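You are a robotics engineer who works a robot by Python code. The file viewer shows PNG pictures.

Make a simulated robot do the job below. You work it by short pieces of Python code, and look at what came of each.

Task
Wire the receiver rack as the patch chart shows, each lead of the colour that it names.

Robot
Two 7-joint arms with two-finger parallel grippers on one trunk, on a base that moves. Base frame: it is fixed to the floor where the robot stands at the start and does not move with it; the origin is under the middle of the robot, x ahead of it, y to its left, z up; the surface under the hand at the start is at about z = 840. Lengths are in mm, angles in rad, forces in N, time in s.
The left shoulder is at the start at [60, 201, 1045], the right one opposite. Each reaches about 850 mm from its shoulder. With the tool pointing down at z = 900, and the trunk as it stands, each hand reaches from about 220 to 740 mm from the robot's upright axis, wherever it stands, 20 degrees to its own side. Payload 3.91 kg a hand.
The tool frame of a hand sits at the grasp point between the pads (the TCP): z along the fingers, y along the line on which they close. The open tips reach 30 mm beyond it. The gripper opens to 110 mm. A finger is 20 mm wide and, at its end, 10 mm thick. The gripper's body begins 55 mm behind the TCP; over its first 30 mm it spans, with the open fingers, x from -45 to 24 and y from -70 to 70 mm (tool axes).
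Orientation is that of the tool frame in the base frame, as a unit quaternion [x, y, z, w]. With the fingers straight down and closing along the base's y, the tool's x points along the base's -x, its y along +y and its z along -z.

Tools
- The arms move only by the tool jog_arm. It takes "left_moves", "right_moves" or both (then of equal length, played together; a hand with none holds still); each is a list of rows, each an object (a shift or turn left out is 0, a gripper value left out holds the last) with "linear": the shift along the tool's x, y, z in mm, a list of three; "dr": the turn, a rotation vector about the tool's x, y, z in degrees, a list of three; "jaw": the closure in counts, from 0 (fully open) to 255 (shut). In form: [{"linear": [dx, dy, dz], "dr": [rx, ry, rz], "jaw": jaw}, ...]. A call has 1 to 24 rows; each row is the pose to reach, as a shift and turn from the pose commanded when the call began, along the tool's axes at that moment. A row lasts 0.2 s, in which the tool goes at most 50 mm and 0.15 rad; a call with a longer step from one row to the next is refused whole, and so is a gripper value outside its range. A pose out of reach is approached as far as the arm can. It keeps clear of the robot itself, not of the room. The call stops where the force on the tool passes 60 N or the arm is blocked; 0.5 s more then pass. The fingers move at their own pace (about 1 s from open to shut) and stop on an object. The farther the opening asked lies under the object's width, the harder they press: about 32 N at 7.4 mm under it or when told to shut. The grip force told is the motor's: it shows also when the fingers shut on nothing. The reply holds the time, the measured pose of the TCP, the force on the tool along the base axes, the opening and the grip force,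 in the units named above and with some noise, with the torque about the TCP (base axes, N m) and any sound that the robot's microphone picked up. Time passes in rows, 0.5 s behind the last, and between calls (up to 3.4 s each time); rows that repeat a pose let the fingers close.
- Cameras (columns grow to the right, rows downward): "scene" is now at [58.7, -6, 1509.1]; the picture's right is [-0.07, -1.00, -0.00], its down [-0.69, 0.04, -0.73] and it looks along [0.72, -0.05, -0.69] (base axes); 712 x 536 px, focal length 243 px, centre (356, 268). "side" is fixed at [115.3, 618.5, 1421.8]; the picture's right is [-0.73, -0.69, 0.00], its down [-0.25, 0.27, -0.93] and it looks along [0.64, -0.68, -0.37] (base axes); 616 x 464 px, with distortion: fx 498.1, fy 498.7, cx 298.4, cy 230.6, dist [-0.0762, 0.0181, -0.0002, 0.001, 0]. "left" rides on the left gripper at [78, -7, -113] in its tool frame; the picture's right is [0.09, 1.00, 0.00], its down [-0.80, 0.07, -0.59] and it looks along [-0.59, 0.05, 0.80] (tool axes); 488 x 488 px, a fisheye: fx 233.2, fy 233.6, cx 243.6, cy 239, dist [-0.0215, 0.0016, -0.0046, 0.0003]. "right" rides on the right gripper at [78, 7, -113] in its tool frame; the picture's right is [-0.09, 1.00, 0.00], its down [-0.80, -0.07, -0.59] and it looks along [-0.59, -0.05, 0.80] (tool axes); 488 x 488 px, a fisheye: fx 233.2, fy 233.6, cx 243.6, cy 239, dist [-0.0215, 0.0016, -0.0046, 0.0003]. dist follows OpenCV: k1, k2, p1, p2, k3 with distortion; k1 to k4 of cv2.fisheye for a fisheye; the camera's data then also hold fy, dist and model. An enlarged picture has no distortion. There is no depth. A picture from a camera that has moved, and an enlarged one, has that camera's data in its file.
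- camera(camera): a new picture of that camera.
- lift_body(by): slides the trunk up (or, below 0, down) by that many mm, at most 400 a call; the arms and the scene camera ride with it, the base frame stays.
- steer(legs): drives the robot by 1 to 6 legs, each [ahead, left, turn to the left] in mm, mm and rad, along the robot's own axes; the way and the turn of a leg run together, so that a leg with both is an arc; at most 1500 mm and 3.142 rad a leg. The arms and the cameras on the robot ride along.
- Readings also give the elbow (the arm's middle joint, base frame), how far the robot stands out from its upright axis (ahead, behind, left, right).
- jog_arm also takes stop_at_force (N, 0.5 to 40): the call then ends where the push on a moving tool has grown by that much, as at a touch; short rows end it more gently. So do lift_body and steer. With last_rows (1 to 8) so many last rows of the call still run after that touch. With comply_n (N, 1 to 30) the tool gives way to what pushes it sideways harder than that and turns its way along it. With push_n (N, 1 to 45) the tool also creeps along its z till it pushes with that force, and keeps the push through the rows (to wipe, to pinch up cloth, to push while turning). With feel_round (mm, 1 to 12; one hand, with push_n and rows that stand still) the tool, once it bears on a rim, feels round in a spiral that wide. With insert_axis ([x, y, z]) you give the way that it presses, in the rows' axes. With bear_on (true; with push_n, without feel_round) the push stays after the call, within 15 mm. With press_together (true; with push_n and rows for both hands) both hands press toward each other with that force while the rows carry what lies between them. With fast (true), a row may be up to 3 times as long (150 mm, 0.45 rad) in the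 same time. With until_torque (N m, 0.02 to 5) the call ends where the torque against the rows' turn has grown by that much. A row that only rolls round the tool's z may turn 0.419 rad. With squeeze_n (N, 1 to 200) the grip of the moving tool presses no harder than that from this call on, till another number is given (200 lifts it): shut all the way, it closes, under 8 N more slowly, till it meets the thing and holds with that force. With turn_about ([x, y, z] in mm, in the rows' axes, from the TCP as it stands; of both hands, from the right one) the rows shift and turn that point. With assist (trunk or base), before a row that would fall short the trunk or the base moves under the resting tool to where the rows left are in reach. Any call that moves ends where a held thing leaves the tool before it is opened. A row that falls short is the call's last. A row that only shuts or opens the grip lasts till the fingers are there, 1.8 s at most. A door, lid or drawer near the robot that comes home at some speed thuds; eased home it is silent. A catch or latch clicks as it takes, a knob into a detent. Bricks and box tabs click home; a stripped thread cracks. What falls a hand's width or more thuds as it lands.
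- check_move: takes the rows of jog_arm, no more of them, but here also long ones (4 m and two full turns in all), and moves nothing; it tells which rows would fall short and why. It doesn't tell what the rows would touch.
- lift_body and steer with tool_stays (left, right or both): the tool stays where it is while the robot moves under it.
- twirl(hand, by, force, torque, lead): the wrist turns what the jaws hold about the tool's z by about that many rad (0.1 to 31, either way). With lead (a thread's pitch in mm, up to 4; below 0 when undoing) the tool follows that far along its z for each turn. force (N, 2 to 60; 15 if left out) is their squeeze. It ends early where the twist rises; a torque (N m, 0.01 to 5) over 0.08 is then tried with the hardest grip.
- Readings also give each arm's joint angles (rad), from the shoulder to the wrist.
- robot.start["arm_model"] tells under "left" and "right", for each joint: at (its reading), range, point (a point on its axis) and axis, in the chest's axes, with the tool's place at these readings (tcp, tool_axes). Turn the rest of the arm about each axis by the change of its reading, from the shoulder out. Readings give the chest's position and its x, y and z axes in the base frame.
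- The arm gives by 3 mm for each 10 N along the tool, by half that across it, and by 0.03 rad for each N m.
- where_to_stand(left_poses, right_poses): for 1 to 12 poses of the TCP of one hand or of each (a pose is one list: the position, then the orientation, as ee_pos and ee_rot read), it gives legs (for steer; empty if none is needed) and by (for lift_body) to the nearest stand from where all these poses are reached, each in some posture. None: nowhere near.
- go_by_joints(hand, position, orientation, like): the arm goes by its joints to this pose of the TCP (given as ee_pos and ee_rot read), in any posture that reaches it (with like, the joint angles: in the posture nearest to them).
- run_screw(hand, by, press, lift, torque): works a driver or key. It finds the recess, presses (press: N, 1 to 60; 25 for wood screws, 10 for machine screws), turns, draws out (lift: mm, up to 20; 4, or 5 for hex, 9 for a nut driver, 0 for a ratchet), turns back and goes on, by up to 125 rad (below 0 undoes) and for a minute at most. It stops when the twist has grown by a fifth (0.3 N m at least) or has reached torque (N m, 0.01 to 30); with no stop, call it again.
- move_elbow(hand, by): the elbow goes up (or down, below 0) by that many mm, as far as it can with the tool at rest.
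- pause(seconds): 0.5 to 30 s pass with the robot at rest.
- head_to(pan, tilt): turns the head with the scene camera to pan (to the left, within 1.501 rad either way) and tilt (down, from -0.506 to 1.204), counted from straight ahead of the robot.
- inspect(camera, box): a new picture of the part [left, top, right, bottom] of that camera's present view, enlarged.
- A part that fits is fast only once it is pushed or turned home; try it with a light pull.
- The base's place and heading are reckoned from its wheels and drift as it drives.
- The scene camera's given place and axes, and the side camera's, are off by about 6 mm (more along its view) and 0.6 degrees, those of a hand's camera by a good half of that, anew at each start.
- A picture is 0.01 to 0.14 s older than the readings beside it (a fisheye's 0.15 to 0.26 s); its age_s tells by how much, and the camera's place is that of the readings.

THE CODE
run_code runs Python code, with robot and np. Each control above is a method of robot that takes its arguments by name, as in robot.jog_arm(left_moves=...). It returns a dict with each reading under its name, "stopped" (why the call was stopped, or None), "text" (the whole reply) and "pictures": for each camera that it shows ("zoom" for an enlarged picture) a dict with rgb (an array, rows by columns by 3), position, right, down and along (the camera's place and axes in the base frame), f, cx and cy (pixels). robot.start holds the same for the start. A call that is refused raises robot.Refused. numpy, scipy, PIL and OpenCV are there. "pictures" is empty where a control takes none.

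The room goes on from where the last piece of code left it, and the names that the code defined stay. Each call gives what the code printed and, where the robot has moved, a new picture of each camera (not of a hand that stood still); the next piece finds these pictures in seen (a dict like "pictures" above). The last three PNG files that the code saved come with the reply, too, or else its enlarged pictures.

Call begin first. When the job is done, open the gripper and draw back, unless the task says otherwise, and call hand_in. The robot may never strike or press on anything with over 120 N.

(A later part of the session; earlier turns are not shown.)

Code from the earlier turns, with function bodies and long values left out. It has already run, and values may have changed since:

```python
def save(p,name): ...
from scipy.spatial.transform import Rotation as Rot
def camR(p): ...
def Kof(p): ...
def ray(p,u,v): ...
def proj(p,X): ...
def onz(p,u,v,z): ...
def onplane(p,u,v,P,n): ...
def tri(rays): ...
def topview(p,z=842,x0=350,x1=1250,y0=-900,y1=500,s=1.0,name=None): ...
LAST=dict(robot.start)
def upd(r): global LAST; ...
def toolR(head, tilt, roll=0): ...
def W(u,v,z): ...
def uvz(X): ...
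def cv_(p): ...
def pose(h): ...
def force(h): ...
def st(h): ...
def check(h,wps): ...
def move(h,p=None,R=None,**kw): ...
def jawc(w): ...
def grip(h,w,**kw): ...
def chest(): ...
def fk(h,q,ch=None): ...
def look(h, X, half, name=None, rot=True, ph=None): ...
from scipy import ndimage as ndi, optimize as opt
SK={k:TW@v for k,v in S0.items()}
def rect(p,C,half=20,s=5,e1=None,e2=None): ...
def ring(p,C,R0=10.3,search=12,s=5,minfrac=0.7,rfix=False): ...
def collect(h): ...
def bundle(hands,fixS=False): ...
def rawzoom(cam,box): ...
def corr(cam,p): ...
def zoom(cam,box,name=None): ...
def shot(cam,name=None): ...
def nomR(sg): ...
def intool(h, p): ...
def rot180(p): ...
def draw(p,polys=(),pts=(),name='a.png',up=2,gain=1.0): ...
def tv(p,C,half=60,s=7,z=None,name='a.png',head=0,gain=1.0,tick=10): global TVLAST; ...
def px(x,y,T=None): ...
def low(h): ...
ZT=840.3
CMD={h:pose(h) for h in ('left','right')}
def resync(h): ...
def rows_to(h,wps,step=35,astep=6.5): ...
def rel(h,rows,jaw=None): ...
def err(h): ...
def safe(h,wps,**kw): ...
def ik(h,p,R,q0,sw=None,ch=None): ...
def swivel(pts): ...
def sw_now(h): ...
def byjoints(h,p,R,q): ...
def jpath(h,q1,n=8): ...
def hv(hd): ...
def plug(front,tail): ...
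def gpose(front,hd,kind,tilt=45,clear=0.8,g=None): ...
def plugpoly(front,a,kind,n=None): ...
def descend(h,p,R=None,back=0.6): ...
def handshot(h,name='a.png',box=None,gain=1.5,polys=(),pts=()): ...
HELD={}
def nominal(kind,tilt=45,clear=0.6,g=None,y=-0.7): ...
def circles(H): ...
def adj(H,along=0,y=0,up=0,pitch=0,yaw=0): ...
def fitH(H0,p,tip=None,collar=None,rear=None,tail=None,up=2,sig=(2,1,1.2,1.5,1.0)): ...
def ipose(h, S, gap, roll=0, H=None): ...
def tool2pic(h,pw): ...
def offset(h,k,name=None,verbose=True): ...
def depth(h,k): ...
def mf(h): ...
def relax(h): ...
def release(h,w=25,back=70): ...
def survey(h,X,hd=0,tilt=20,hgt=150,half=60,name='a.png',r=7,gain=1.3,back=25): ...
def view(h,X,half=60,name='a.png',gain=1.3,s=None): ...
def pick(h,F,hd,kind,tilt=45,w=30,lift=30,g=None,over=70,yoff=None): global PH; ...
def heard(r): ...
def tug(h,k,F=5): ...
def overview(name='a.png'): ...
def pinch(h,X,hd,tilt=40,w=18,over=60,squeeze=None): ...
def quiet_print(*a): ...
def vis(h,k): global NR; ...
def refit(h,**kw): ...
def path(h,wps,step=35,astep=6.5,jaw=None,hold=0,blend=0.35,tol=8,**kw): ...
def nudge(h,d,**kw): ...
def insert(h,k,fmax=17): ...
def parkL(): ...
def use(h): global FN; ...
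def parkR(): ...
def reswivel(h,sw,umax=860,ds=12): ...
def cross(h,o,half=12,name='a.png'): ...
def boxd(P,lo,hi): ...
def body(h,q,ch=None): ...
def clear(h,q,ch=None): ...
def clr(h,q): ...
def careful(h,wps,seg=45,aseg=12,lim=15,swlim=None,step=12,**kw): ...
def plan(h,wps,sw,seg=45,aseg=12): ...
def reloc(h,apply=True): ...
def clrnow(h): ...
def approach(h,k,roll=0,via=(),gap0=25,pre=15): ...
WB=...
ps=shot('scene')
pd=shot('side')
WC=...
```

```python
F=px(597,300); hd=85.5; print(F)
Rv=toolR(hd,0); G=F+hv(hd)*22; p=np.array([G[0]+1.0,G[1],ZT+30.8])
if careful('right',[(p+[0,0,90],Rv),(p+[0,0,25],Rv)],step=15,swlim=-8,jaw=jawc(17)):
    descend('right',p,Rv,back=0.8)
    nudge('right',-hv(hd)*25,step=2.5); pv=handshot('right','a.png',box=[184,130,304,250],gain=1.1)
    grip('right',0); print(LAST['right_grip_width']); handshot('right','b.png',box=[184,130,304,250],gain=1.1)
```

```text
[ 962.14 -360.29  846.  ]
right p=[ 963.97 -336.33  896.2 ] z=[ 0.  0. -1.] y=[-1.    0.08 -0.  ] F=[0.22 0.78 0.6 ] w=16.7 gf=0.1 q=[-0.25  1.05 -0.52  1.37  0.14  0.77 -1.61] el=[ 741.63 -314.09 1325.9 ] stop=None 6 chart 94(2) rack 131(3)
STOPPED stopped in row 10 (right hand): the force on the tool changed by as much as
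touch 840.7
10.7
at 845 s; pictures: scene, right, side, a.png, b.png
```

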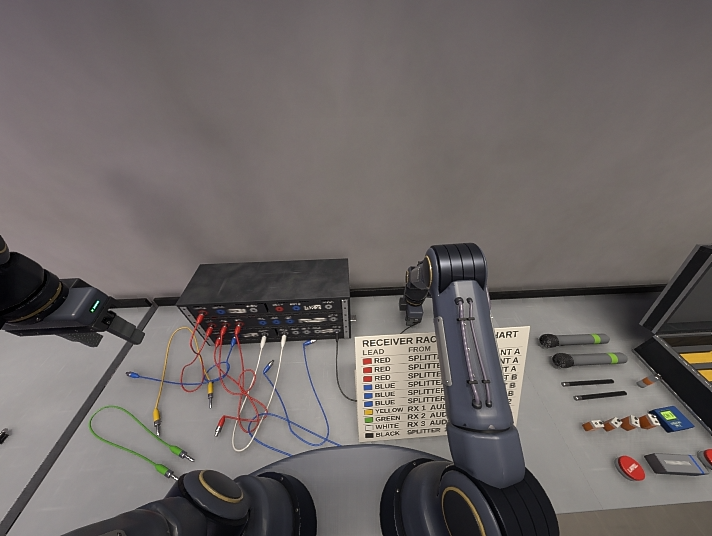

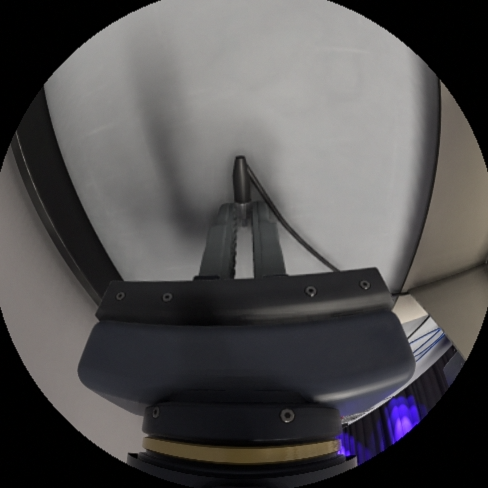

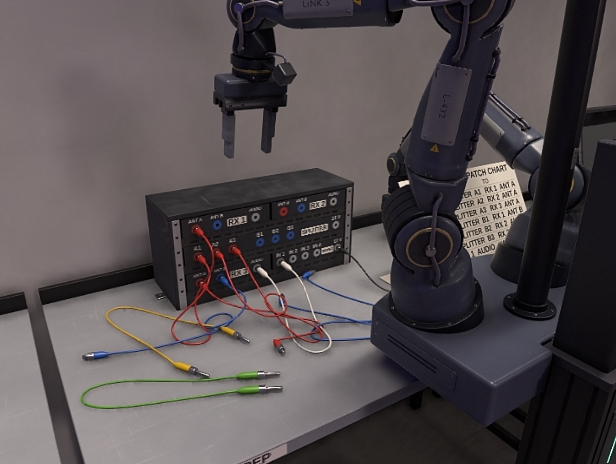

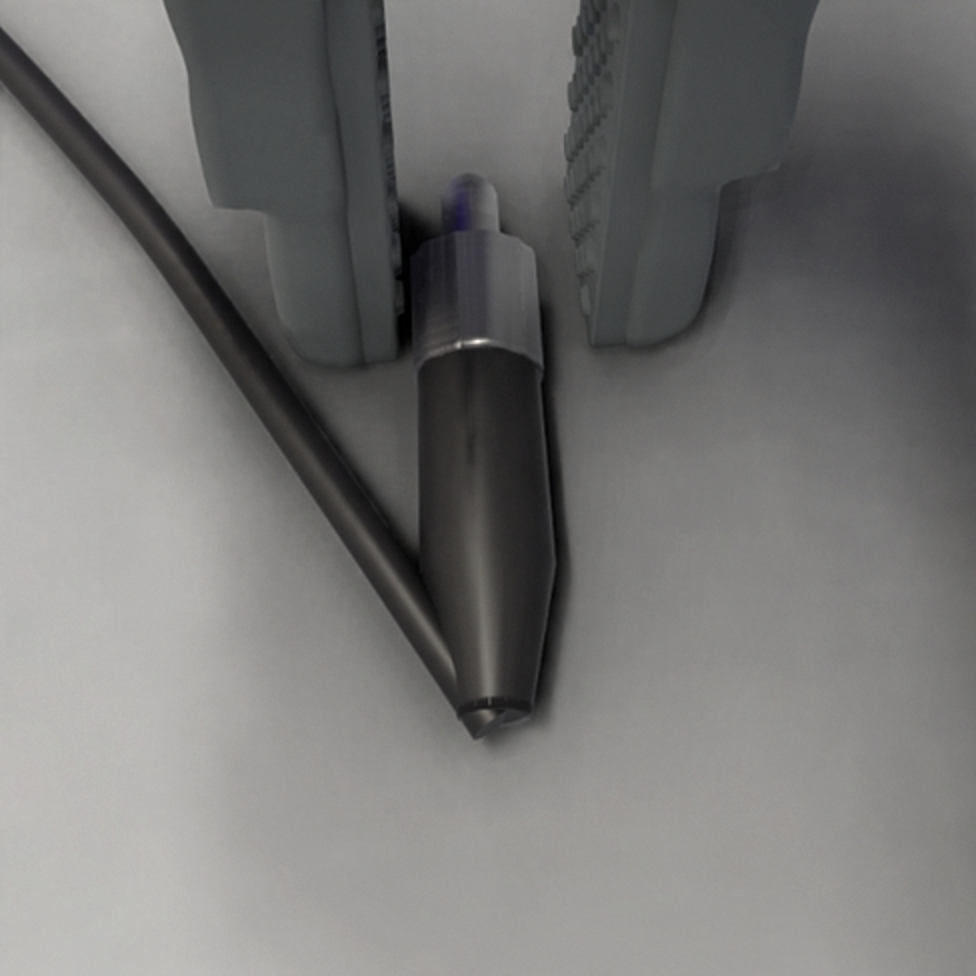

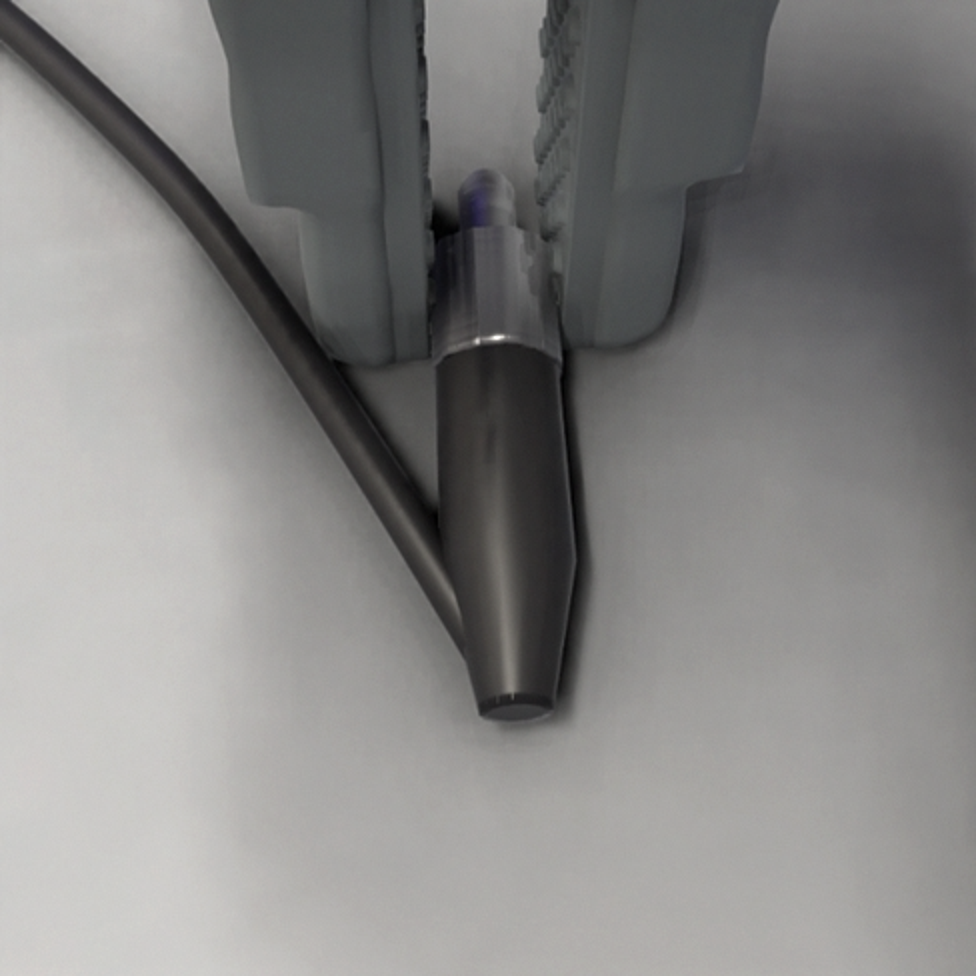

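```python
def swing(h,tail0,tail1,hd0,hd1,arm,z,hand_off=0,n=None):
    n=n or int(abs(hd1-hd0)/20)+1; w=[]
    for t in np.linspace(0,1,n+1)[1:]:
        hd=hd0+(hd1-hd0)*t; T_=np.array(tail0)*(1-t)+np.array(tail1)*t
        w.append((np.array([T_[0],T_[1],z])+hv(hd)*arm,toolR(hd+hand_off,0)))
    return w
nudge('right',[0,0,8],step=4); p=CMD['right'][0]
w=swing('right',(p-hv(85.5)*41)[:2],[948,-388],85.5,-85,41,p[2])
if careful('right',w,swlim=-12,aseg=22,stop_at_force=4):
    nudge('right',[0,0,-7.5],step=1.5,stop_at_force=3); grip('right',22); nudge('right',[0,0,30],step=8)
    careful('right',[([950,-440,1000],toolR(-85,8))],swlim=-12,step=20,jaw=jawc(60))
    upd(robot.pause(seconds=0.5)); view('right',np.array([950,-410,846.]),60,'a.png',gain=1.1);
```

```text
right p=[ 951.77 -427.72  880.3 ] z=[ 0. -0. -1.] y=[1.   0.09 0.  ] F=[ 0.32 -0.02 -0.3 ] w=10.6 gf=32.1 q=[-0.33  1.26 -1.07  1.37  0.85  0.91  0.76] el=[ 763.22 -262.72 1277.4 ] stop=None 37 chart 74(2) rack 160(7)
right p=[ 949.88 -439.53  999.9 ] z=[ 0.01 -0.14 -0.99] y=[ 1.    0.09 -0.  ] F=[-0.99  0.27  0.5 ] w=60.3 gf=0.0 q=[-0.52  1.12 -1.27  1.4   0.68  1.06  0.86] el=[ 724.97 -231.78 1330.2 ] stop=None 41 chart 114(6) rack 159(7)
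at 865 s; pictures: scene, right, side, a.png
```

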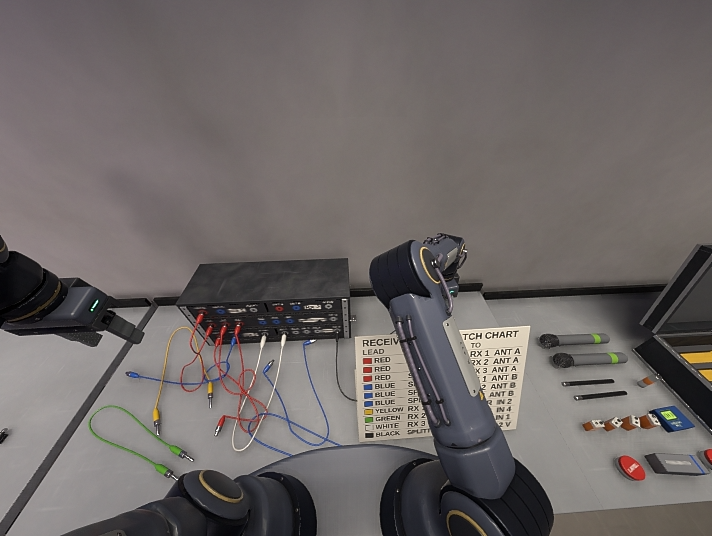

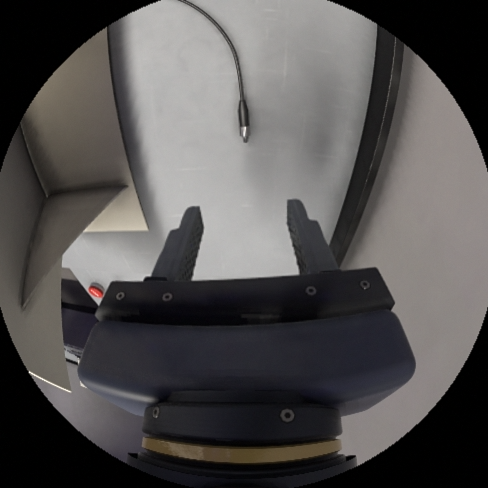

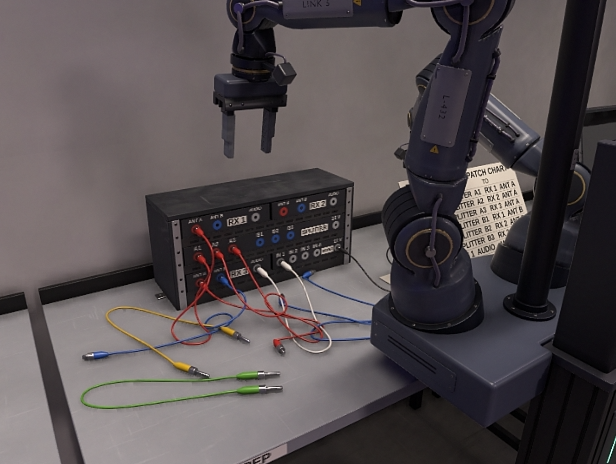

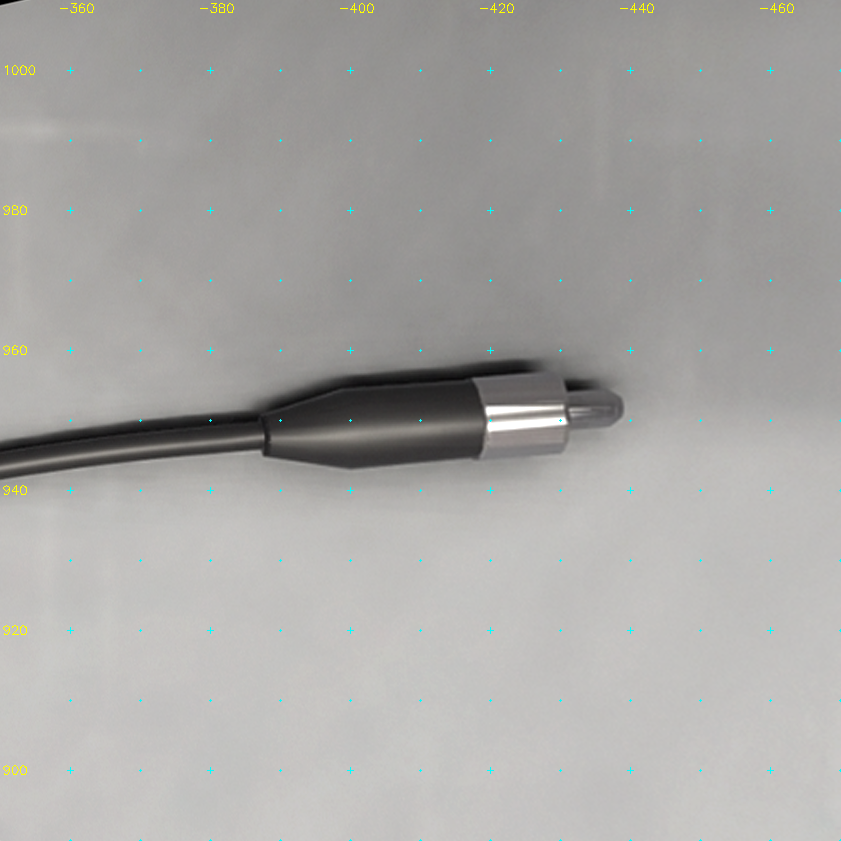

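```python
def careful(h,wps,seg=45,aseg=12,lim=15,swlim=None,step=12,**kw):
    c=check(h,wps)
    if 'every row' not in c: print('NOT MOVED',c); return False
    for p,R in rows_to(h,wps,seg,aseg):
        q,e=ik(h,p,R,LAST[h+'_joint angles'],sw_now(h)); c=clr(h,q)
        if swlim is not None and abs(sw_now(h))>abs(swlim) and c[0]<70:
            upd(robot.move_elbow(hand=h,by=40)); q,e=ik(h,p,R,LAST[h+'_joint angles'],sw_now(h)); c=clr(h,q)
        if min(c)<lim: print('too close next',p,c,round(sw_now(h))); return False
        r=move(h,p,R,step=step,astep=4,**kw)
        if r['stopped']: return False
    print(st(h),round(sw_now(h)),clear(h,LAST[h+'_joint angles'])); return True
F=px(562,412); hd=-85.4
upd(robot.move_elbow(hand='right',by=80)); print(sw_now('right'))
p,R=gpose(F,hd,'dc',45)
for sw in (0,20,40):
    q,e=ik('right',p,R,LAST['right_joint angles'],sw); print(sw,q,round(e),clear('right',q))
if careful('right',[(p+[0,-15,100],toolR(hd,35)),(p+[0,0,30],R)],swlim=15,step=20,jaw=jawc(26)):
    q,e=ik('right',p,R,LAST['right_joint angles'],sw_now('right')); print(clr('right',q))
```

```text
14.426546806244861
0 [-0.28  1.24 -0.37  1.4  -1.02  0.97  2.42] 0 chart 51(2) rack 42(3)
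20 [-0.47  1.35 -0.7   1.4  -0.63  0.8   2.21] 0 chart 41(2) rack 39(2)
40 [-0.62  1.51 -0.99  1.4  -0.14  0.71  1.9 ] 0 chart 17(2) rack 25(2)
right p=[ 949.   -393.98  899.1 ] z=[ 0.05 -0.7  -0.71] y=[ 1.    0.08 -0.  ] F=[-0.44  0.51  0.2 ] w=25.3 gf=0.2 q=[-0.47  1.25 -0.64  1.43 -0.7   0.86  2.22] el=[ 745.1  -223.24 1290.7 ] stop=None 16 chart 55(2) rack 41(3)
(np.float64(44.16675598521883), np.float64(42.37742014484648))
at 873 s; pictures: scene, right, side
```

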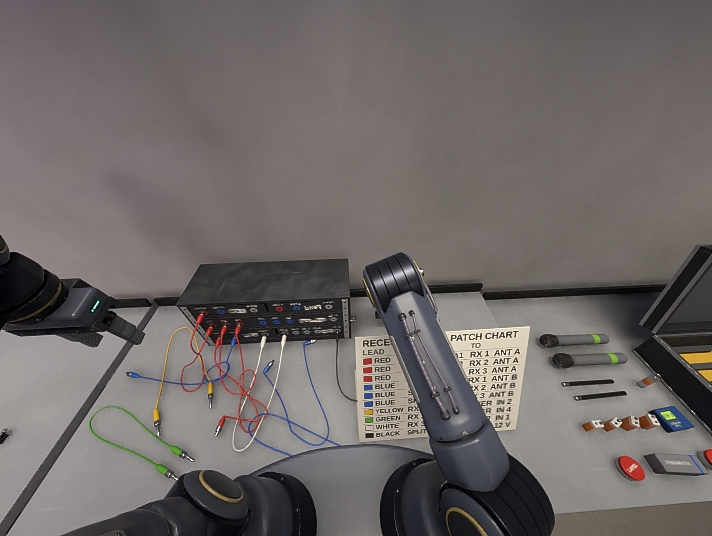

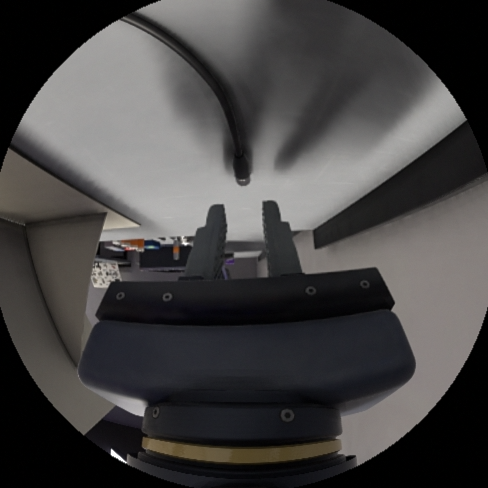

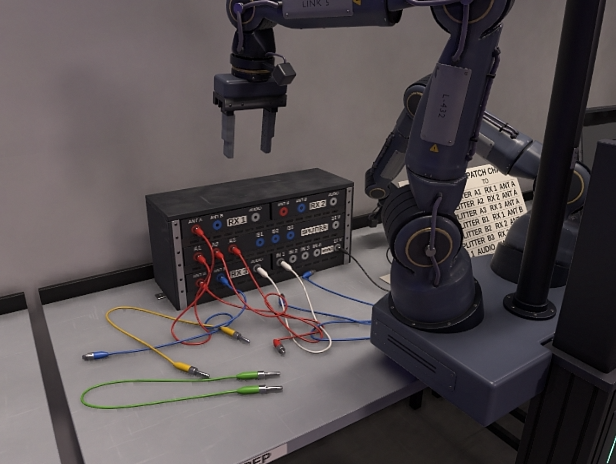

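```python
pick('right',F,hd,'dc',w=26,over=28); print(clrnow('right'))
if 9<LAST['right_grip_width']<12.5:
    WB=[([945,-370,1000],toolR(-80,20)),([900,-270,1100],toolR(-30,5)),([860,-120,1095],toolR(0,8)),([838,-35,1060],toolR(0,25,-15)),([822,-55,1010],toolR(0,45,-28)),([830,-84,985],toolR(0,45,-28))]
    plan('right',WB,10)
```

```text
STOPPED stopped in row 10 (right hand): the force on the tool changed by as much as
touch 839.9
width 10.1
right p=[ 946.87 -396.57  898.9 ] z=[ 0.05 -0.7  -0.71] y=[ 1.    0.08 -0.  ] F=[ 0.27  0.17 -0.5 ] w=10.1 gf=32.0 q=[-0.47  1.25 -0.64  1.44 -0.71  0.86  2.23] el=[ 746.75 -224.89 1292.5 ] stop=None 16
chart 56(2) rack 42(3)
[ 946.94 -386.1   932.53] [-0.45  1.1  -0.59  1.48 -0.65  0.84  2.08] 0 chart 79(2) rack 57(3)
[ 945.97 -378.05  966.27] [-0.48  0.99 -0.64  1.5  -0.45  0.82  1.83] 0 chart 101(2) rack 64(7)
[ 945. -370. 1000.] [-0.51  0.89 -0.7   1.5  -0.23  0.85  1.58] 0 chart 106(6) rack 68(7)
[ 936. -350. 1020.] [-0.58  0.84 -0.73  1.55 -0.16  0.85  1.37] 0 chart 95(6) rack 63(7)
[ 927. -330. 1040.] [-0.65  0.79 -0.77  1.58 -0.08  0.87  1.15] 0 chart 90(6) rack 74(7)
[ 918. -310. 1060.] [-0.72  0.75 -0.81  1.59 -0.    0.91  0.94] 0 chart 80(7) rack 93(6)
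[ 909. -290. 1080.] [-0.78  0.72 -0.84  1.59  0.07  0.96  0.74] 0 chart 81(7) rack 86(6)
[ 900. -270. 1100.] [-0.83  0.69 -0.87  1.58  0.13  1.04  0.55] 0 chart 91(7) rack 90(6)
[ 890.   -232.5  1098.75] [-0.91  0.7  -0.85  1.61  0.13  1.01  0.51] 0 chart 82(7) rack 75(6)
[ 880.  -195.  1097.5] [-0.97  0.72 -0.82  1.62  0.13  0.99  0.47] 0 chart 74(7) rack 75(5)
[ 870.   -157.5  1096.25] [-1.02  0.74 -0.78  1.62  0.13  0.97  0.43] 0 chart 68(7) rack 75(5)
[ 860. -120. 1095.] [-1.06  0.76 -0.73  1.61  0.13  0.96  0.39] 0 chart 69(7) rack 78(5)
[ 852.67  -91.67 1083.33] [-1.12  0.8  -0.66  1.63 -0.05  0.88  0.59] 0 chart 68(6) rack 70(5)
[ 845.33  -63.33 1071.67] [-1.17  0.86 -0.58  1.62 -0.24  0.85  0.82] 0 chart 61(6) rack 66(5)
[ 838.  -35. 1060.] [-1.21  0.94 -0.51  1.59 -0.42  0.87  1.03] 0 chart 71(6) rack 67(5)
[ 830.  -45. 1035.] [-1.25  0.99 -0.46  1.71 -0.75  0.8   1.34] 0 chart 55(6) rack 79(5)
[ 822.  -55. 1010.] [-1.28  1.08 -0.41  1.81 -1.09  0.83  1.67] 0 chart 49(6) rack 99(5)
[830. -84. 985.] [-1.22  1.1  -0.41  1.88 -1.23  0.76  1.81] 0 chart 28(6) rack 91(5)
at 880 s; pictures: scene, right, side, a.png, b.png
```

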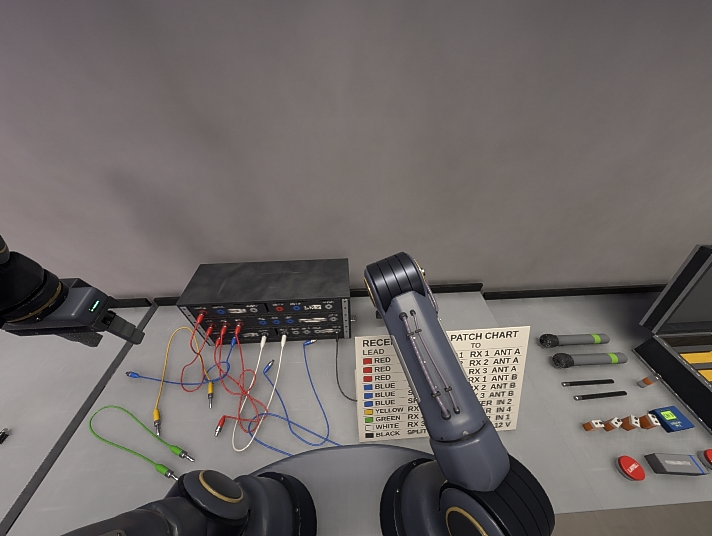

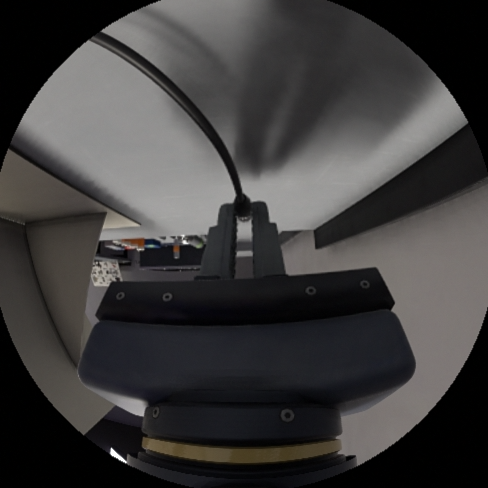

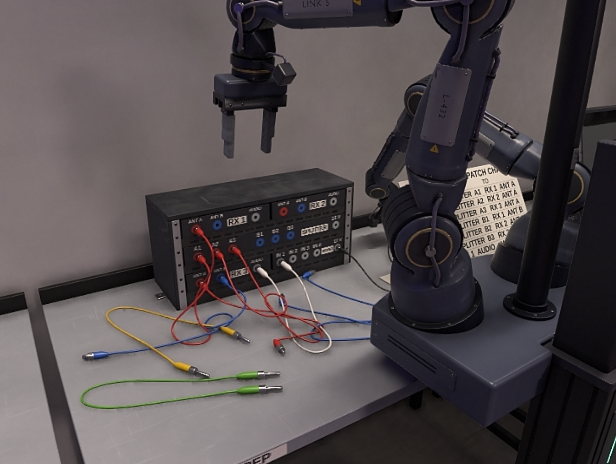

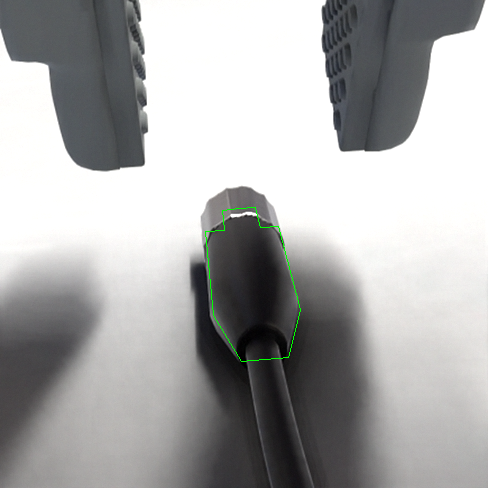

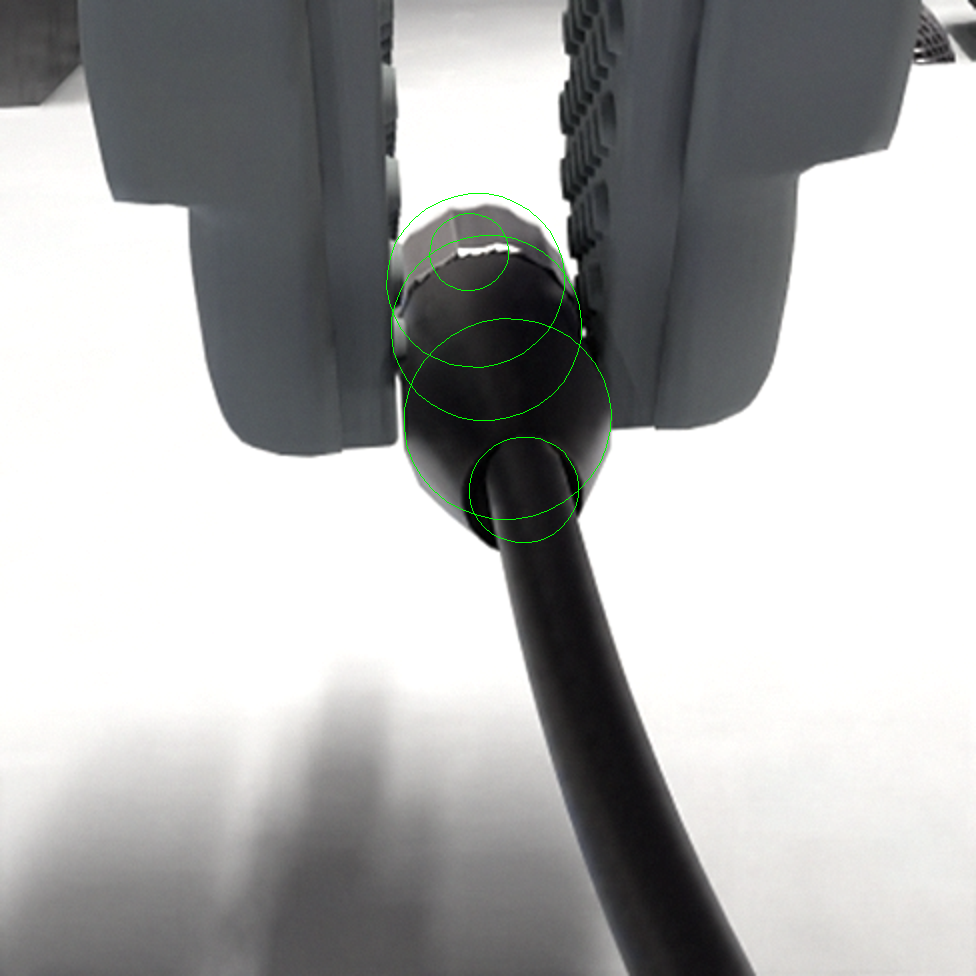

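```python
WB[-1]=([834,-82,985],toolR(0,45,-30))
ok=careful('right',WB,stop_at_force=4); print(ok)
PH=handshot('right','b.png',polys=circles(HELD['right']),gain=1.3)
reloc('right',False)
```

```text
right p=[834.35 -80.94 986.1 ] z=[ 0.71 -0.36 -0.61] y=[ 0.    0.87 -0.5 ] F=[ 0.9   0.53 -0.4 ] w=10.1 gf=32.0 q=[-1.12  1.08 -0.29  1.85 -1.3   0.89  1.8 ] el=[ 587.33 -126.93 1381.9 ] stop=None 3 chart 34(6) rack 87(5)
True
shift [-1.89  2.39  0.44] n ['I3', 'I4', 'B2', 'I2', 'I3', 'I4'] rms 0.06
at 913 s; pictures: scene, right, side, b.png
```

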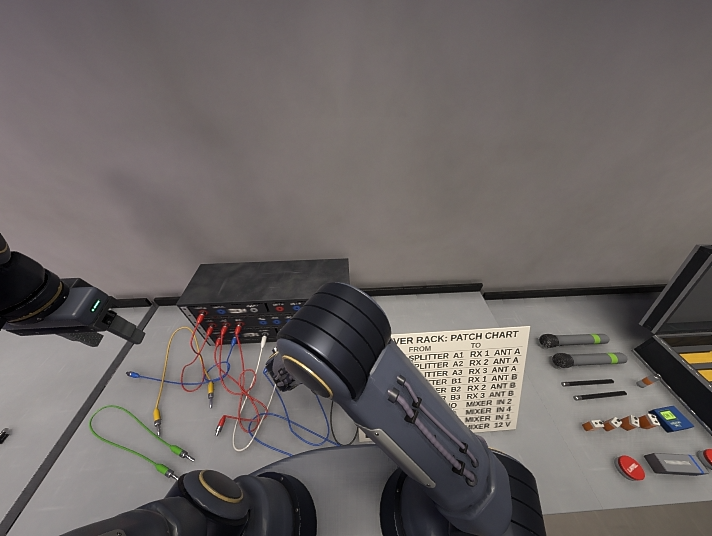

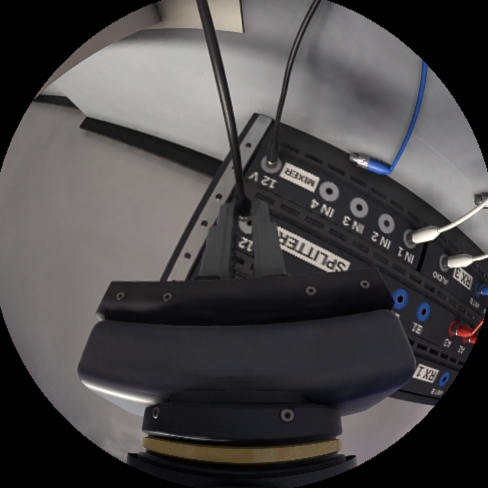

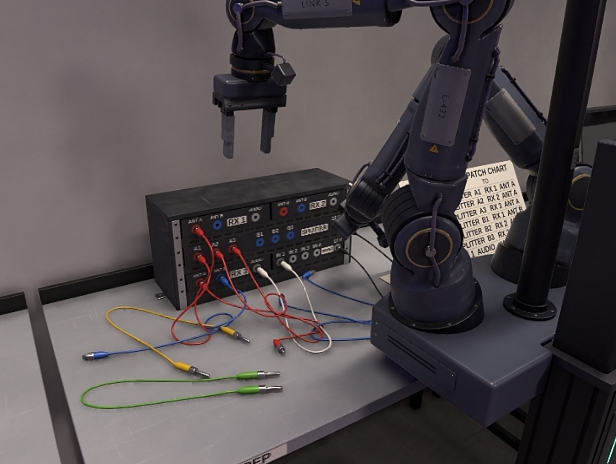

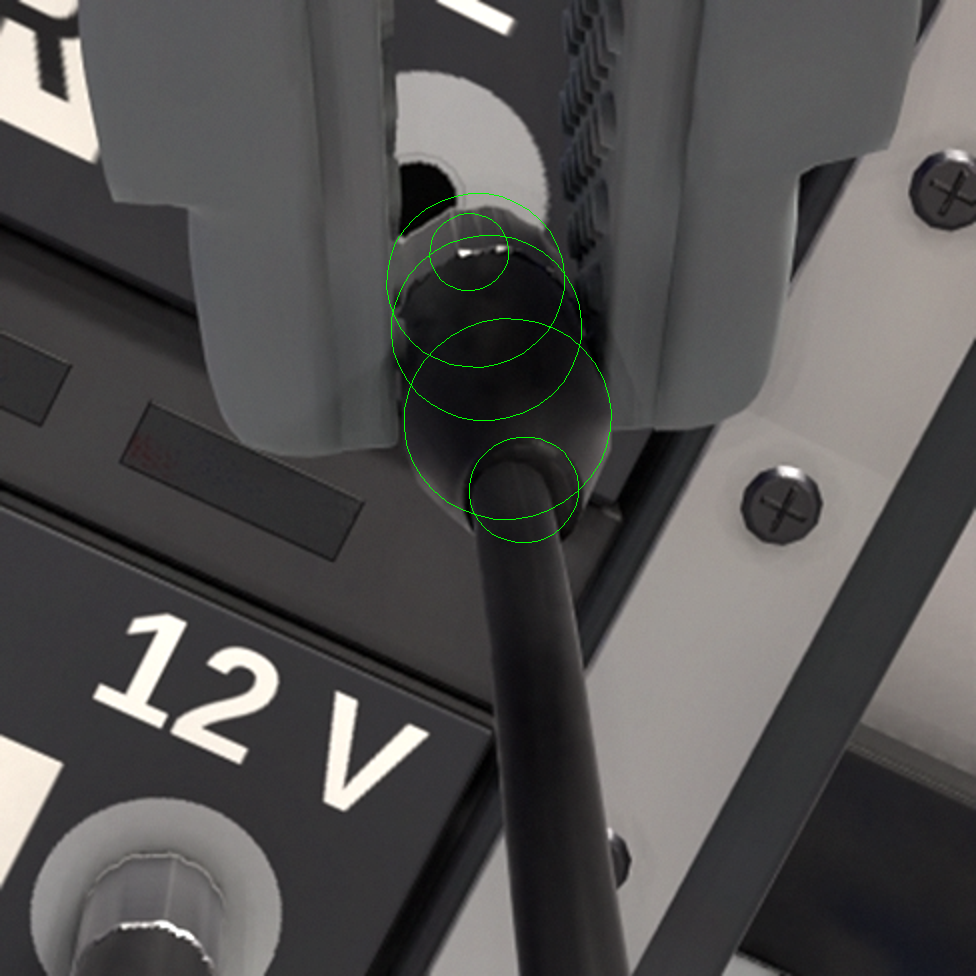

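```python
for k in SK: SK[k]=SK[k]+np.array([-0.5,2.2,1.0])
refit('right',collar=(480,205),rear=(487,247),tail=(523,495))
if approach('right','S12',roll=-30,pre=4) and insert('right','S12'): tug('right','S12')
print(clrnow('right'))
```

```text
adj along,y,up,pitch,yaw [-0.09 -0.02 -0.55 -0.8  -0.29] res [-0.47  0.24  0.55 -0.39 -0.1   0.08]
S12 gap 23.7 lat [-0.52  0.06] frac None nb 3 [-0.52  0.06] axis err deg [-0.08 -0.05]
S12 gap 10.8 lat [0.55 0.25] frac None nb 3 [0.55 0.25] axis err deg [-0.1  -0.08]
S12 gap 3.0 lat [0.74 0.4 ] frac None nb 2 [0.74 0.4 ] axis err deg [-0.12 -0.09]
S12 gap 3.0 lat [0.54 0.05] frac None nb 2 [0.54 0.05] axis err deg [-0.12 -0.08]
S12 gap 3.2 lat [-0.78 -0.23] frac None nb 2 [-0.78 -0.23] axis err deg [-0.06 -0.03]
right p=[864.59 -79.46 982.  ] z=[ 0.71 -0.35 -0.61] y=[ 0.    0.86 -0.5 ] F=[-0.32  0.02  1.  ] w=10.1 gf=31.9 q=[-1.07  1.11 -0.31  1.78 -1.31  0.87  1.76] el=[ 602.27 -126.91 1372.6 ] stop=None 3
entry 4.72 [-3.17 -0.52 -0.13]
6.34 [-5.69 -0.49 -0.56]
7.13 [-9.73 -0.51  0.03]
7.67 [-11.53  -0.87   2.08]
>> heard: snap
11.06 [-9.22 -0.71 -0.29]
11.88 [-12.07  -0.73   0.6 ]
11.72 [-16.35  -1.08   2.84]
12.19 [-20.85  -1.57   0.54]
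tug 12.09 -> 11.93 [ 2.45  2.6  -1.72]
chart 54(7) rack 45(5)
at 936 s; pictures: scene, right, side, a.png
```

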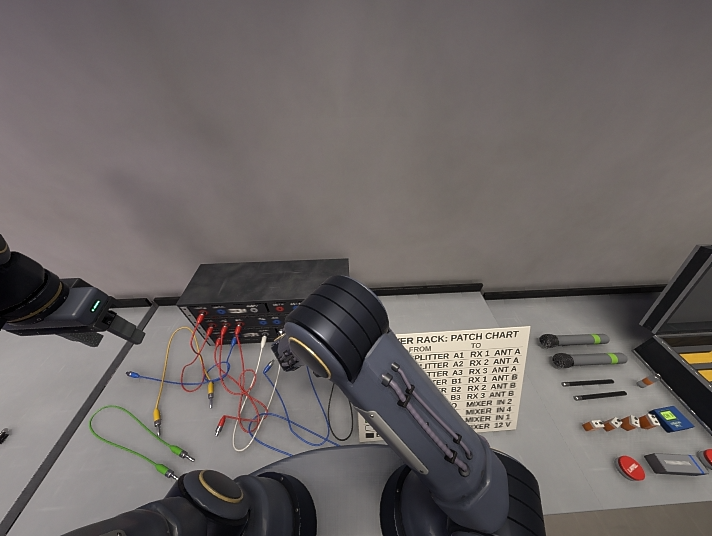

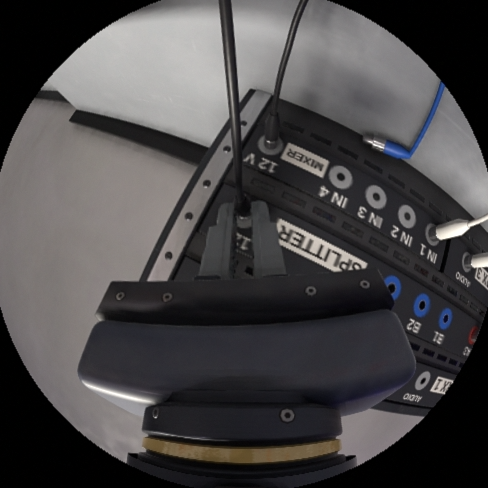

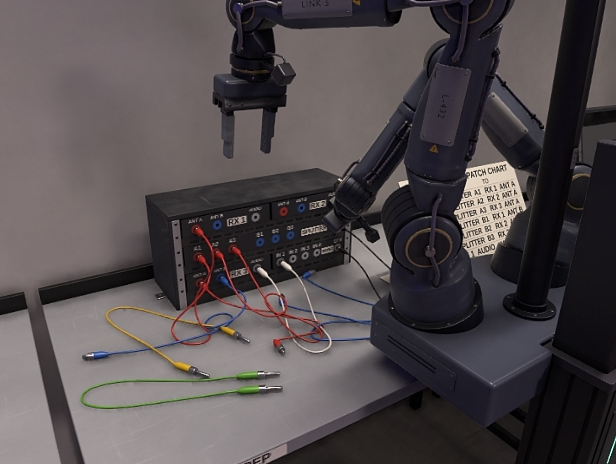

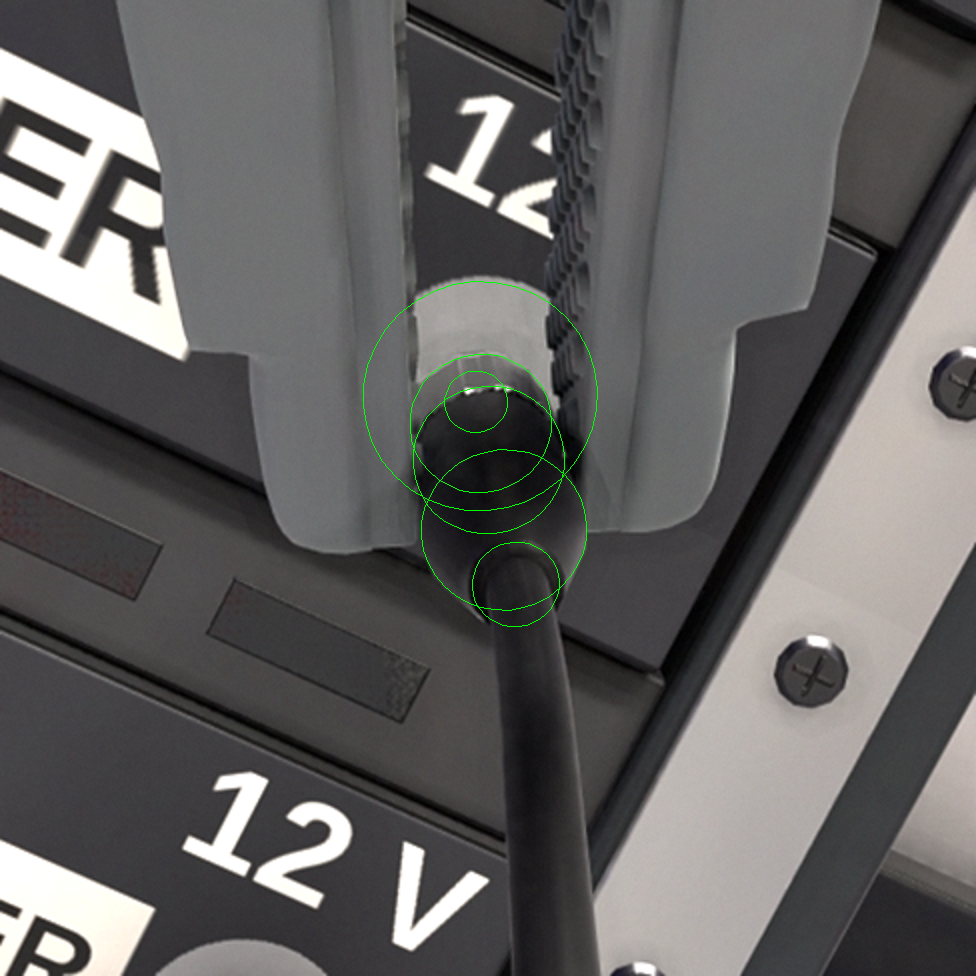

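```python
release('right',w=23,back=45)
careful('right',[([835,-30,1070],toolR(0,28,-15)),([820,-40,1200],toolR(0,15)),([760,-380,1300],toolR(0,15))],step=20,jaw=jawc(60),seg=70)
r=upd(robot.steer(legs=[[-185,0,0]],stop_at_force=15)); print(r['stopped'],chest()[0])
r=upd(robot.steer(legs=[[0,215,0]])); print(r['stopped'],chest()[0],LAST['robot x, y, heading'])
resync('left'); resync('right'); print(st('left')); print(st('right'))
overview();
```

```text
right p=[ 759.31 -379.87 1301.6 ] z=[ 0.26 -0.01 -0.97] y=[ 0.    1.   -0.01] F=[-0.12  0.49  0.7 ] w=60.2 gf=0.0 q=[-0.44 -0.17 -0.12  1.67 -0.44  1.49  0.28] el=[ 408.2  -463.43 1446.8 ] stop=None -37 chart 220(0) rack 352(5)
None [ 215.96 -125.36 1140.6 ]
None [ 216.56   86.2  1140.6 ] [228.4, 31.5, -0.233]
left p=[ 511.86  465.97 1259.9 ] z=[ 0.18  0.   -0.98] y=[-0.01  1.    0.  ] F=[0.75 0.29 0.3 ] w=59.7 gf=0.1 q=[ 0.99 -0.36  0.47  1.75 -0.05  1.39 -0.55] el=[ 206.27  302.98 1473.3 ] stop=None
right p=[ 575.69 -167.36 1301.9 ] z=[ 0.26 -0.   -0.97] y=[ 0.  1. -0.] F=[-0.53  0.07  0.4 ] w=60.2 gf=0.1 q=[-0.44 -0.17 -0.12  1.67 -0.44  1.49  0.28] el=[ 227.31 -250.75 1446.  ] stop=None
at 961 s; pictures: scene, right, left, side, a.png
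```

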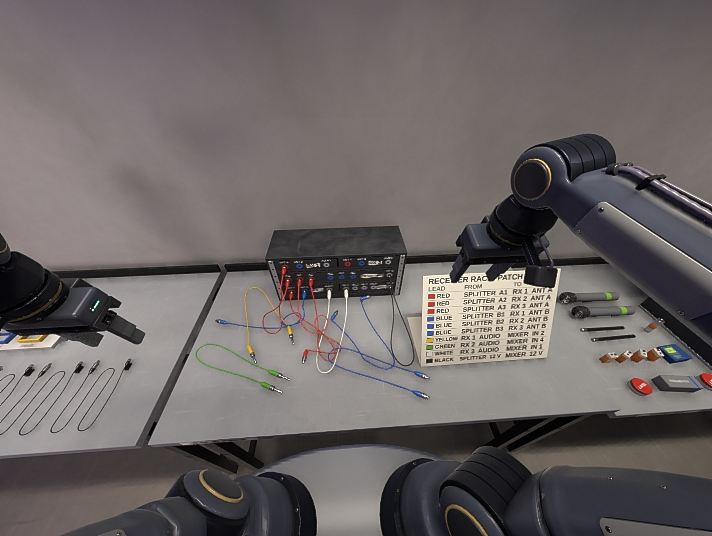

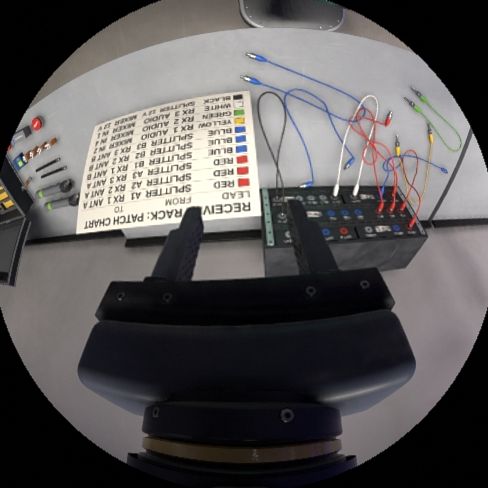

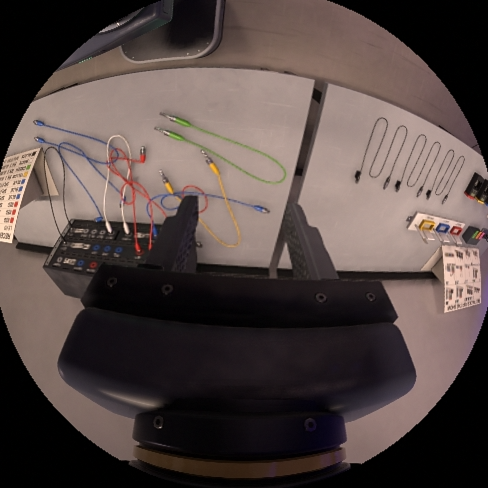

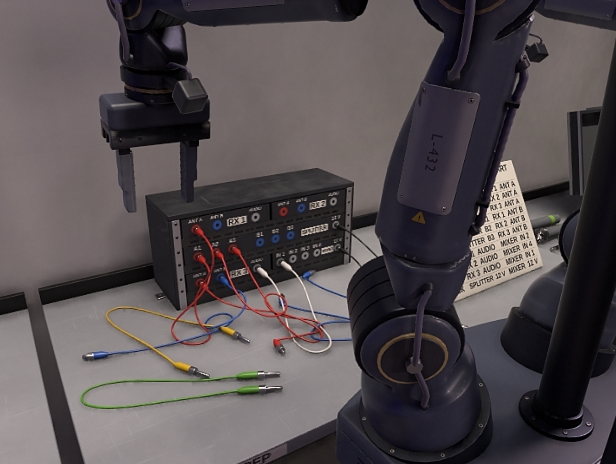

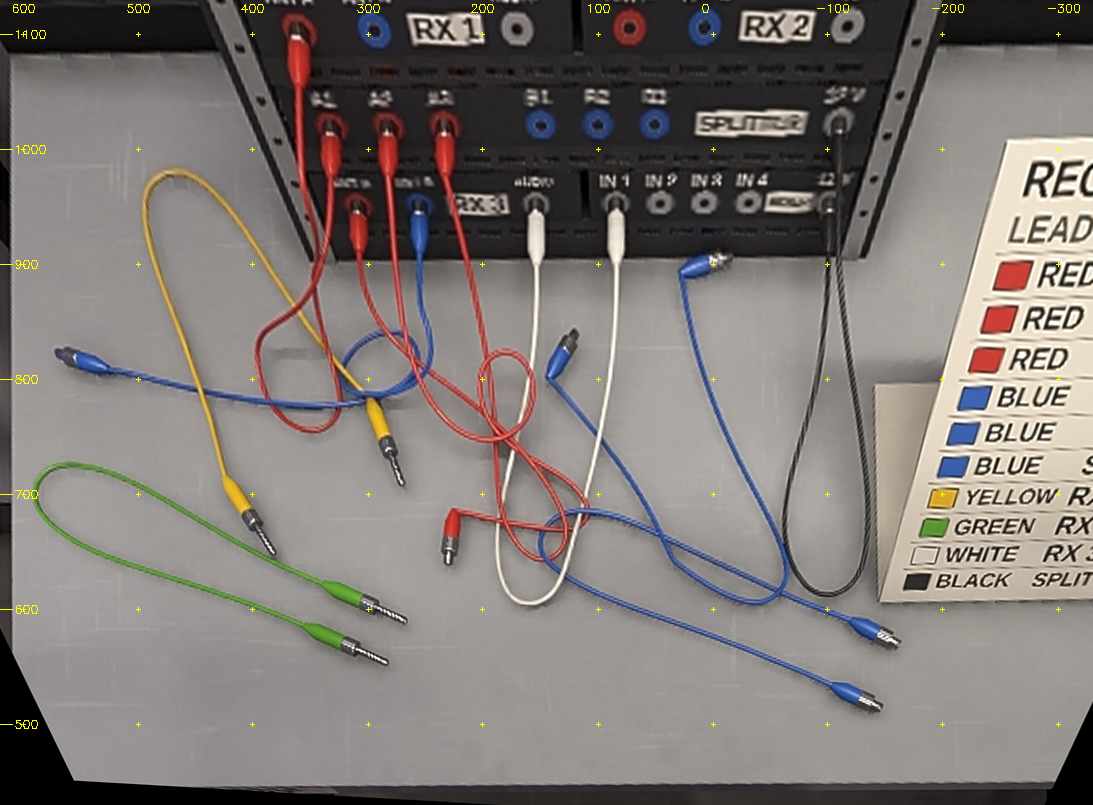

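```python
r=upd(robot.lift_body(by=-90,stop_at_force=15)); print(r['stopped'],chest()[0]); resync('left'); resync('right')
safe('right',[([540,-240,1215],toolR(0,20))])
use('left')
safe('left',[([640,380,1150],toolR(0,25))]); reswivel('left',32,umax=800)
USED={'I1','3AU','3A','3B','A1','A2','A3','1A','M12','S12'}
def sight(h,search=16):
    ds=[]; upd(robot.pause(seconds=0.5))
    for box in ([60,110,230,290],[180,110,350,290],[290,130,440,290]):
        p2=zoom(h,box)
        for k in SK:
            c=proj(p2,SK[k])
            if k in USED or not(20<c[0]<p2['rgb'].shape[1]-20 and 20<c[1]<p2['rgb'].shape[0]-20): continue
            o=ring(p2,SK[k],R0=10.5,search=search,minfrac=0.85)
            if o: d=o[0]-p2['position']; ds.append((k,p2['position'],d/np.linalg.norm(d)))
    return ds
def refitS(ds):
    c=np.array([912,90,960.])
    T=lambda x,X:Rot.from_euler('z',x[3]).apply(X-c)+c+x[:3]
    f=lambda x:np.concatenate([np.cross(T(x,SK[k])-o,d) for k,o,d in ds]+[[x[3]/0.02]])
    s=opt.least_squares(f,np.zeros(4),loss='soft_l1'); print(s.x[:3],np.degrees(s.x[3]),len(ds),np.sqrt(np.mean(s.fun**2))); return s.x,T
DS=[]
for p_,R_ in (([740,200,1090],toolR(0,45)),([780,90,1070],toolR(0,45)),([790,10,1040],toolR(0,45,-10)),([790,40,990],toolR(-5,45))):
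    safe('left',[(p_,R_)],jaw=jawc(110),step=25); DS+=sight('left'); print(clrnow('left'),round(sw_now('left')))
x,T=refitS(DS)
```

```text
None [ 215.88   85.62 1052.1 ]
31 [-0.4  -0.09 -0.33  1.78 -0.43  1.04  0.12] 0.0 dev 9.7
left p=[ 640.33  381.72 1150.  ] z=[ 0.43  0.   -0.9 ] y=[-0.  1. -0.] F=[-0.34 -0.29 -0.2 ] w=59.7 gf=0.0 q=[-0.3  -0.09 -0.24  1.79 -0.42  1.04  0.12] el=[ 241.56  412.51 1365.4 ] stop=None 30
chart 281(5) rack 200(5) 17
chart 163(6) rack 155(5) 11
chart 92(6) rack 133(5) 9
chart 117(5) rack 127(5) 4
[-2.54  7.78  0.17] 0.8726121905326064 42 0.46040063260516273
at 982 s; pictures: scene, right, left, side, 1558_zoom.png, 1559_zoom.png, 1560_zoom.png
```

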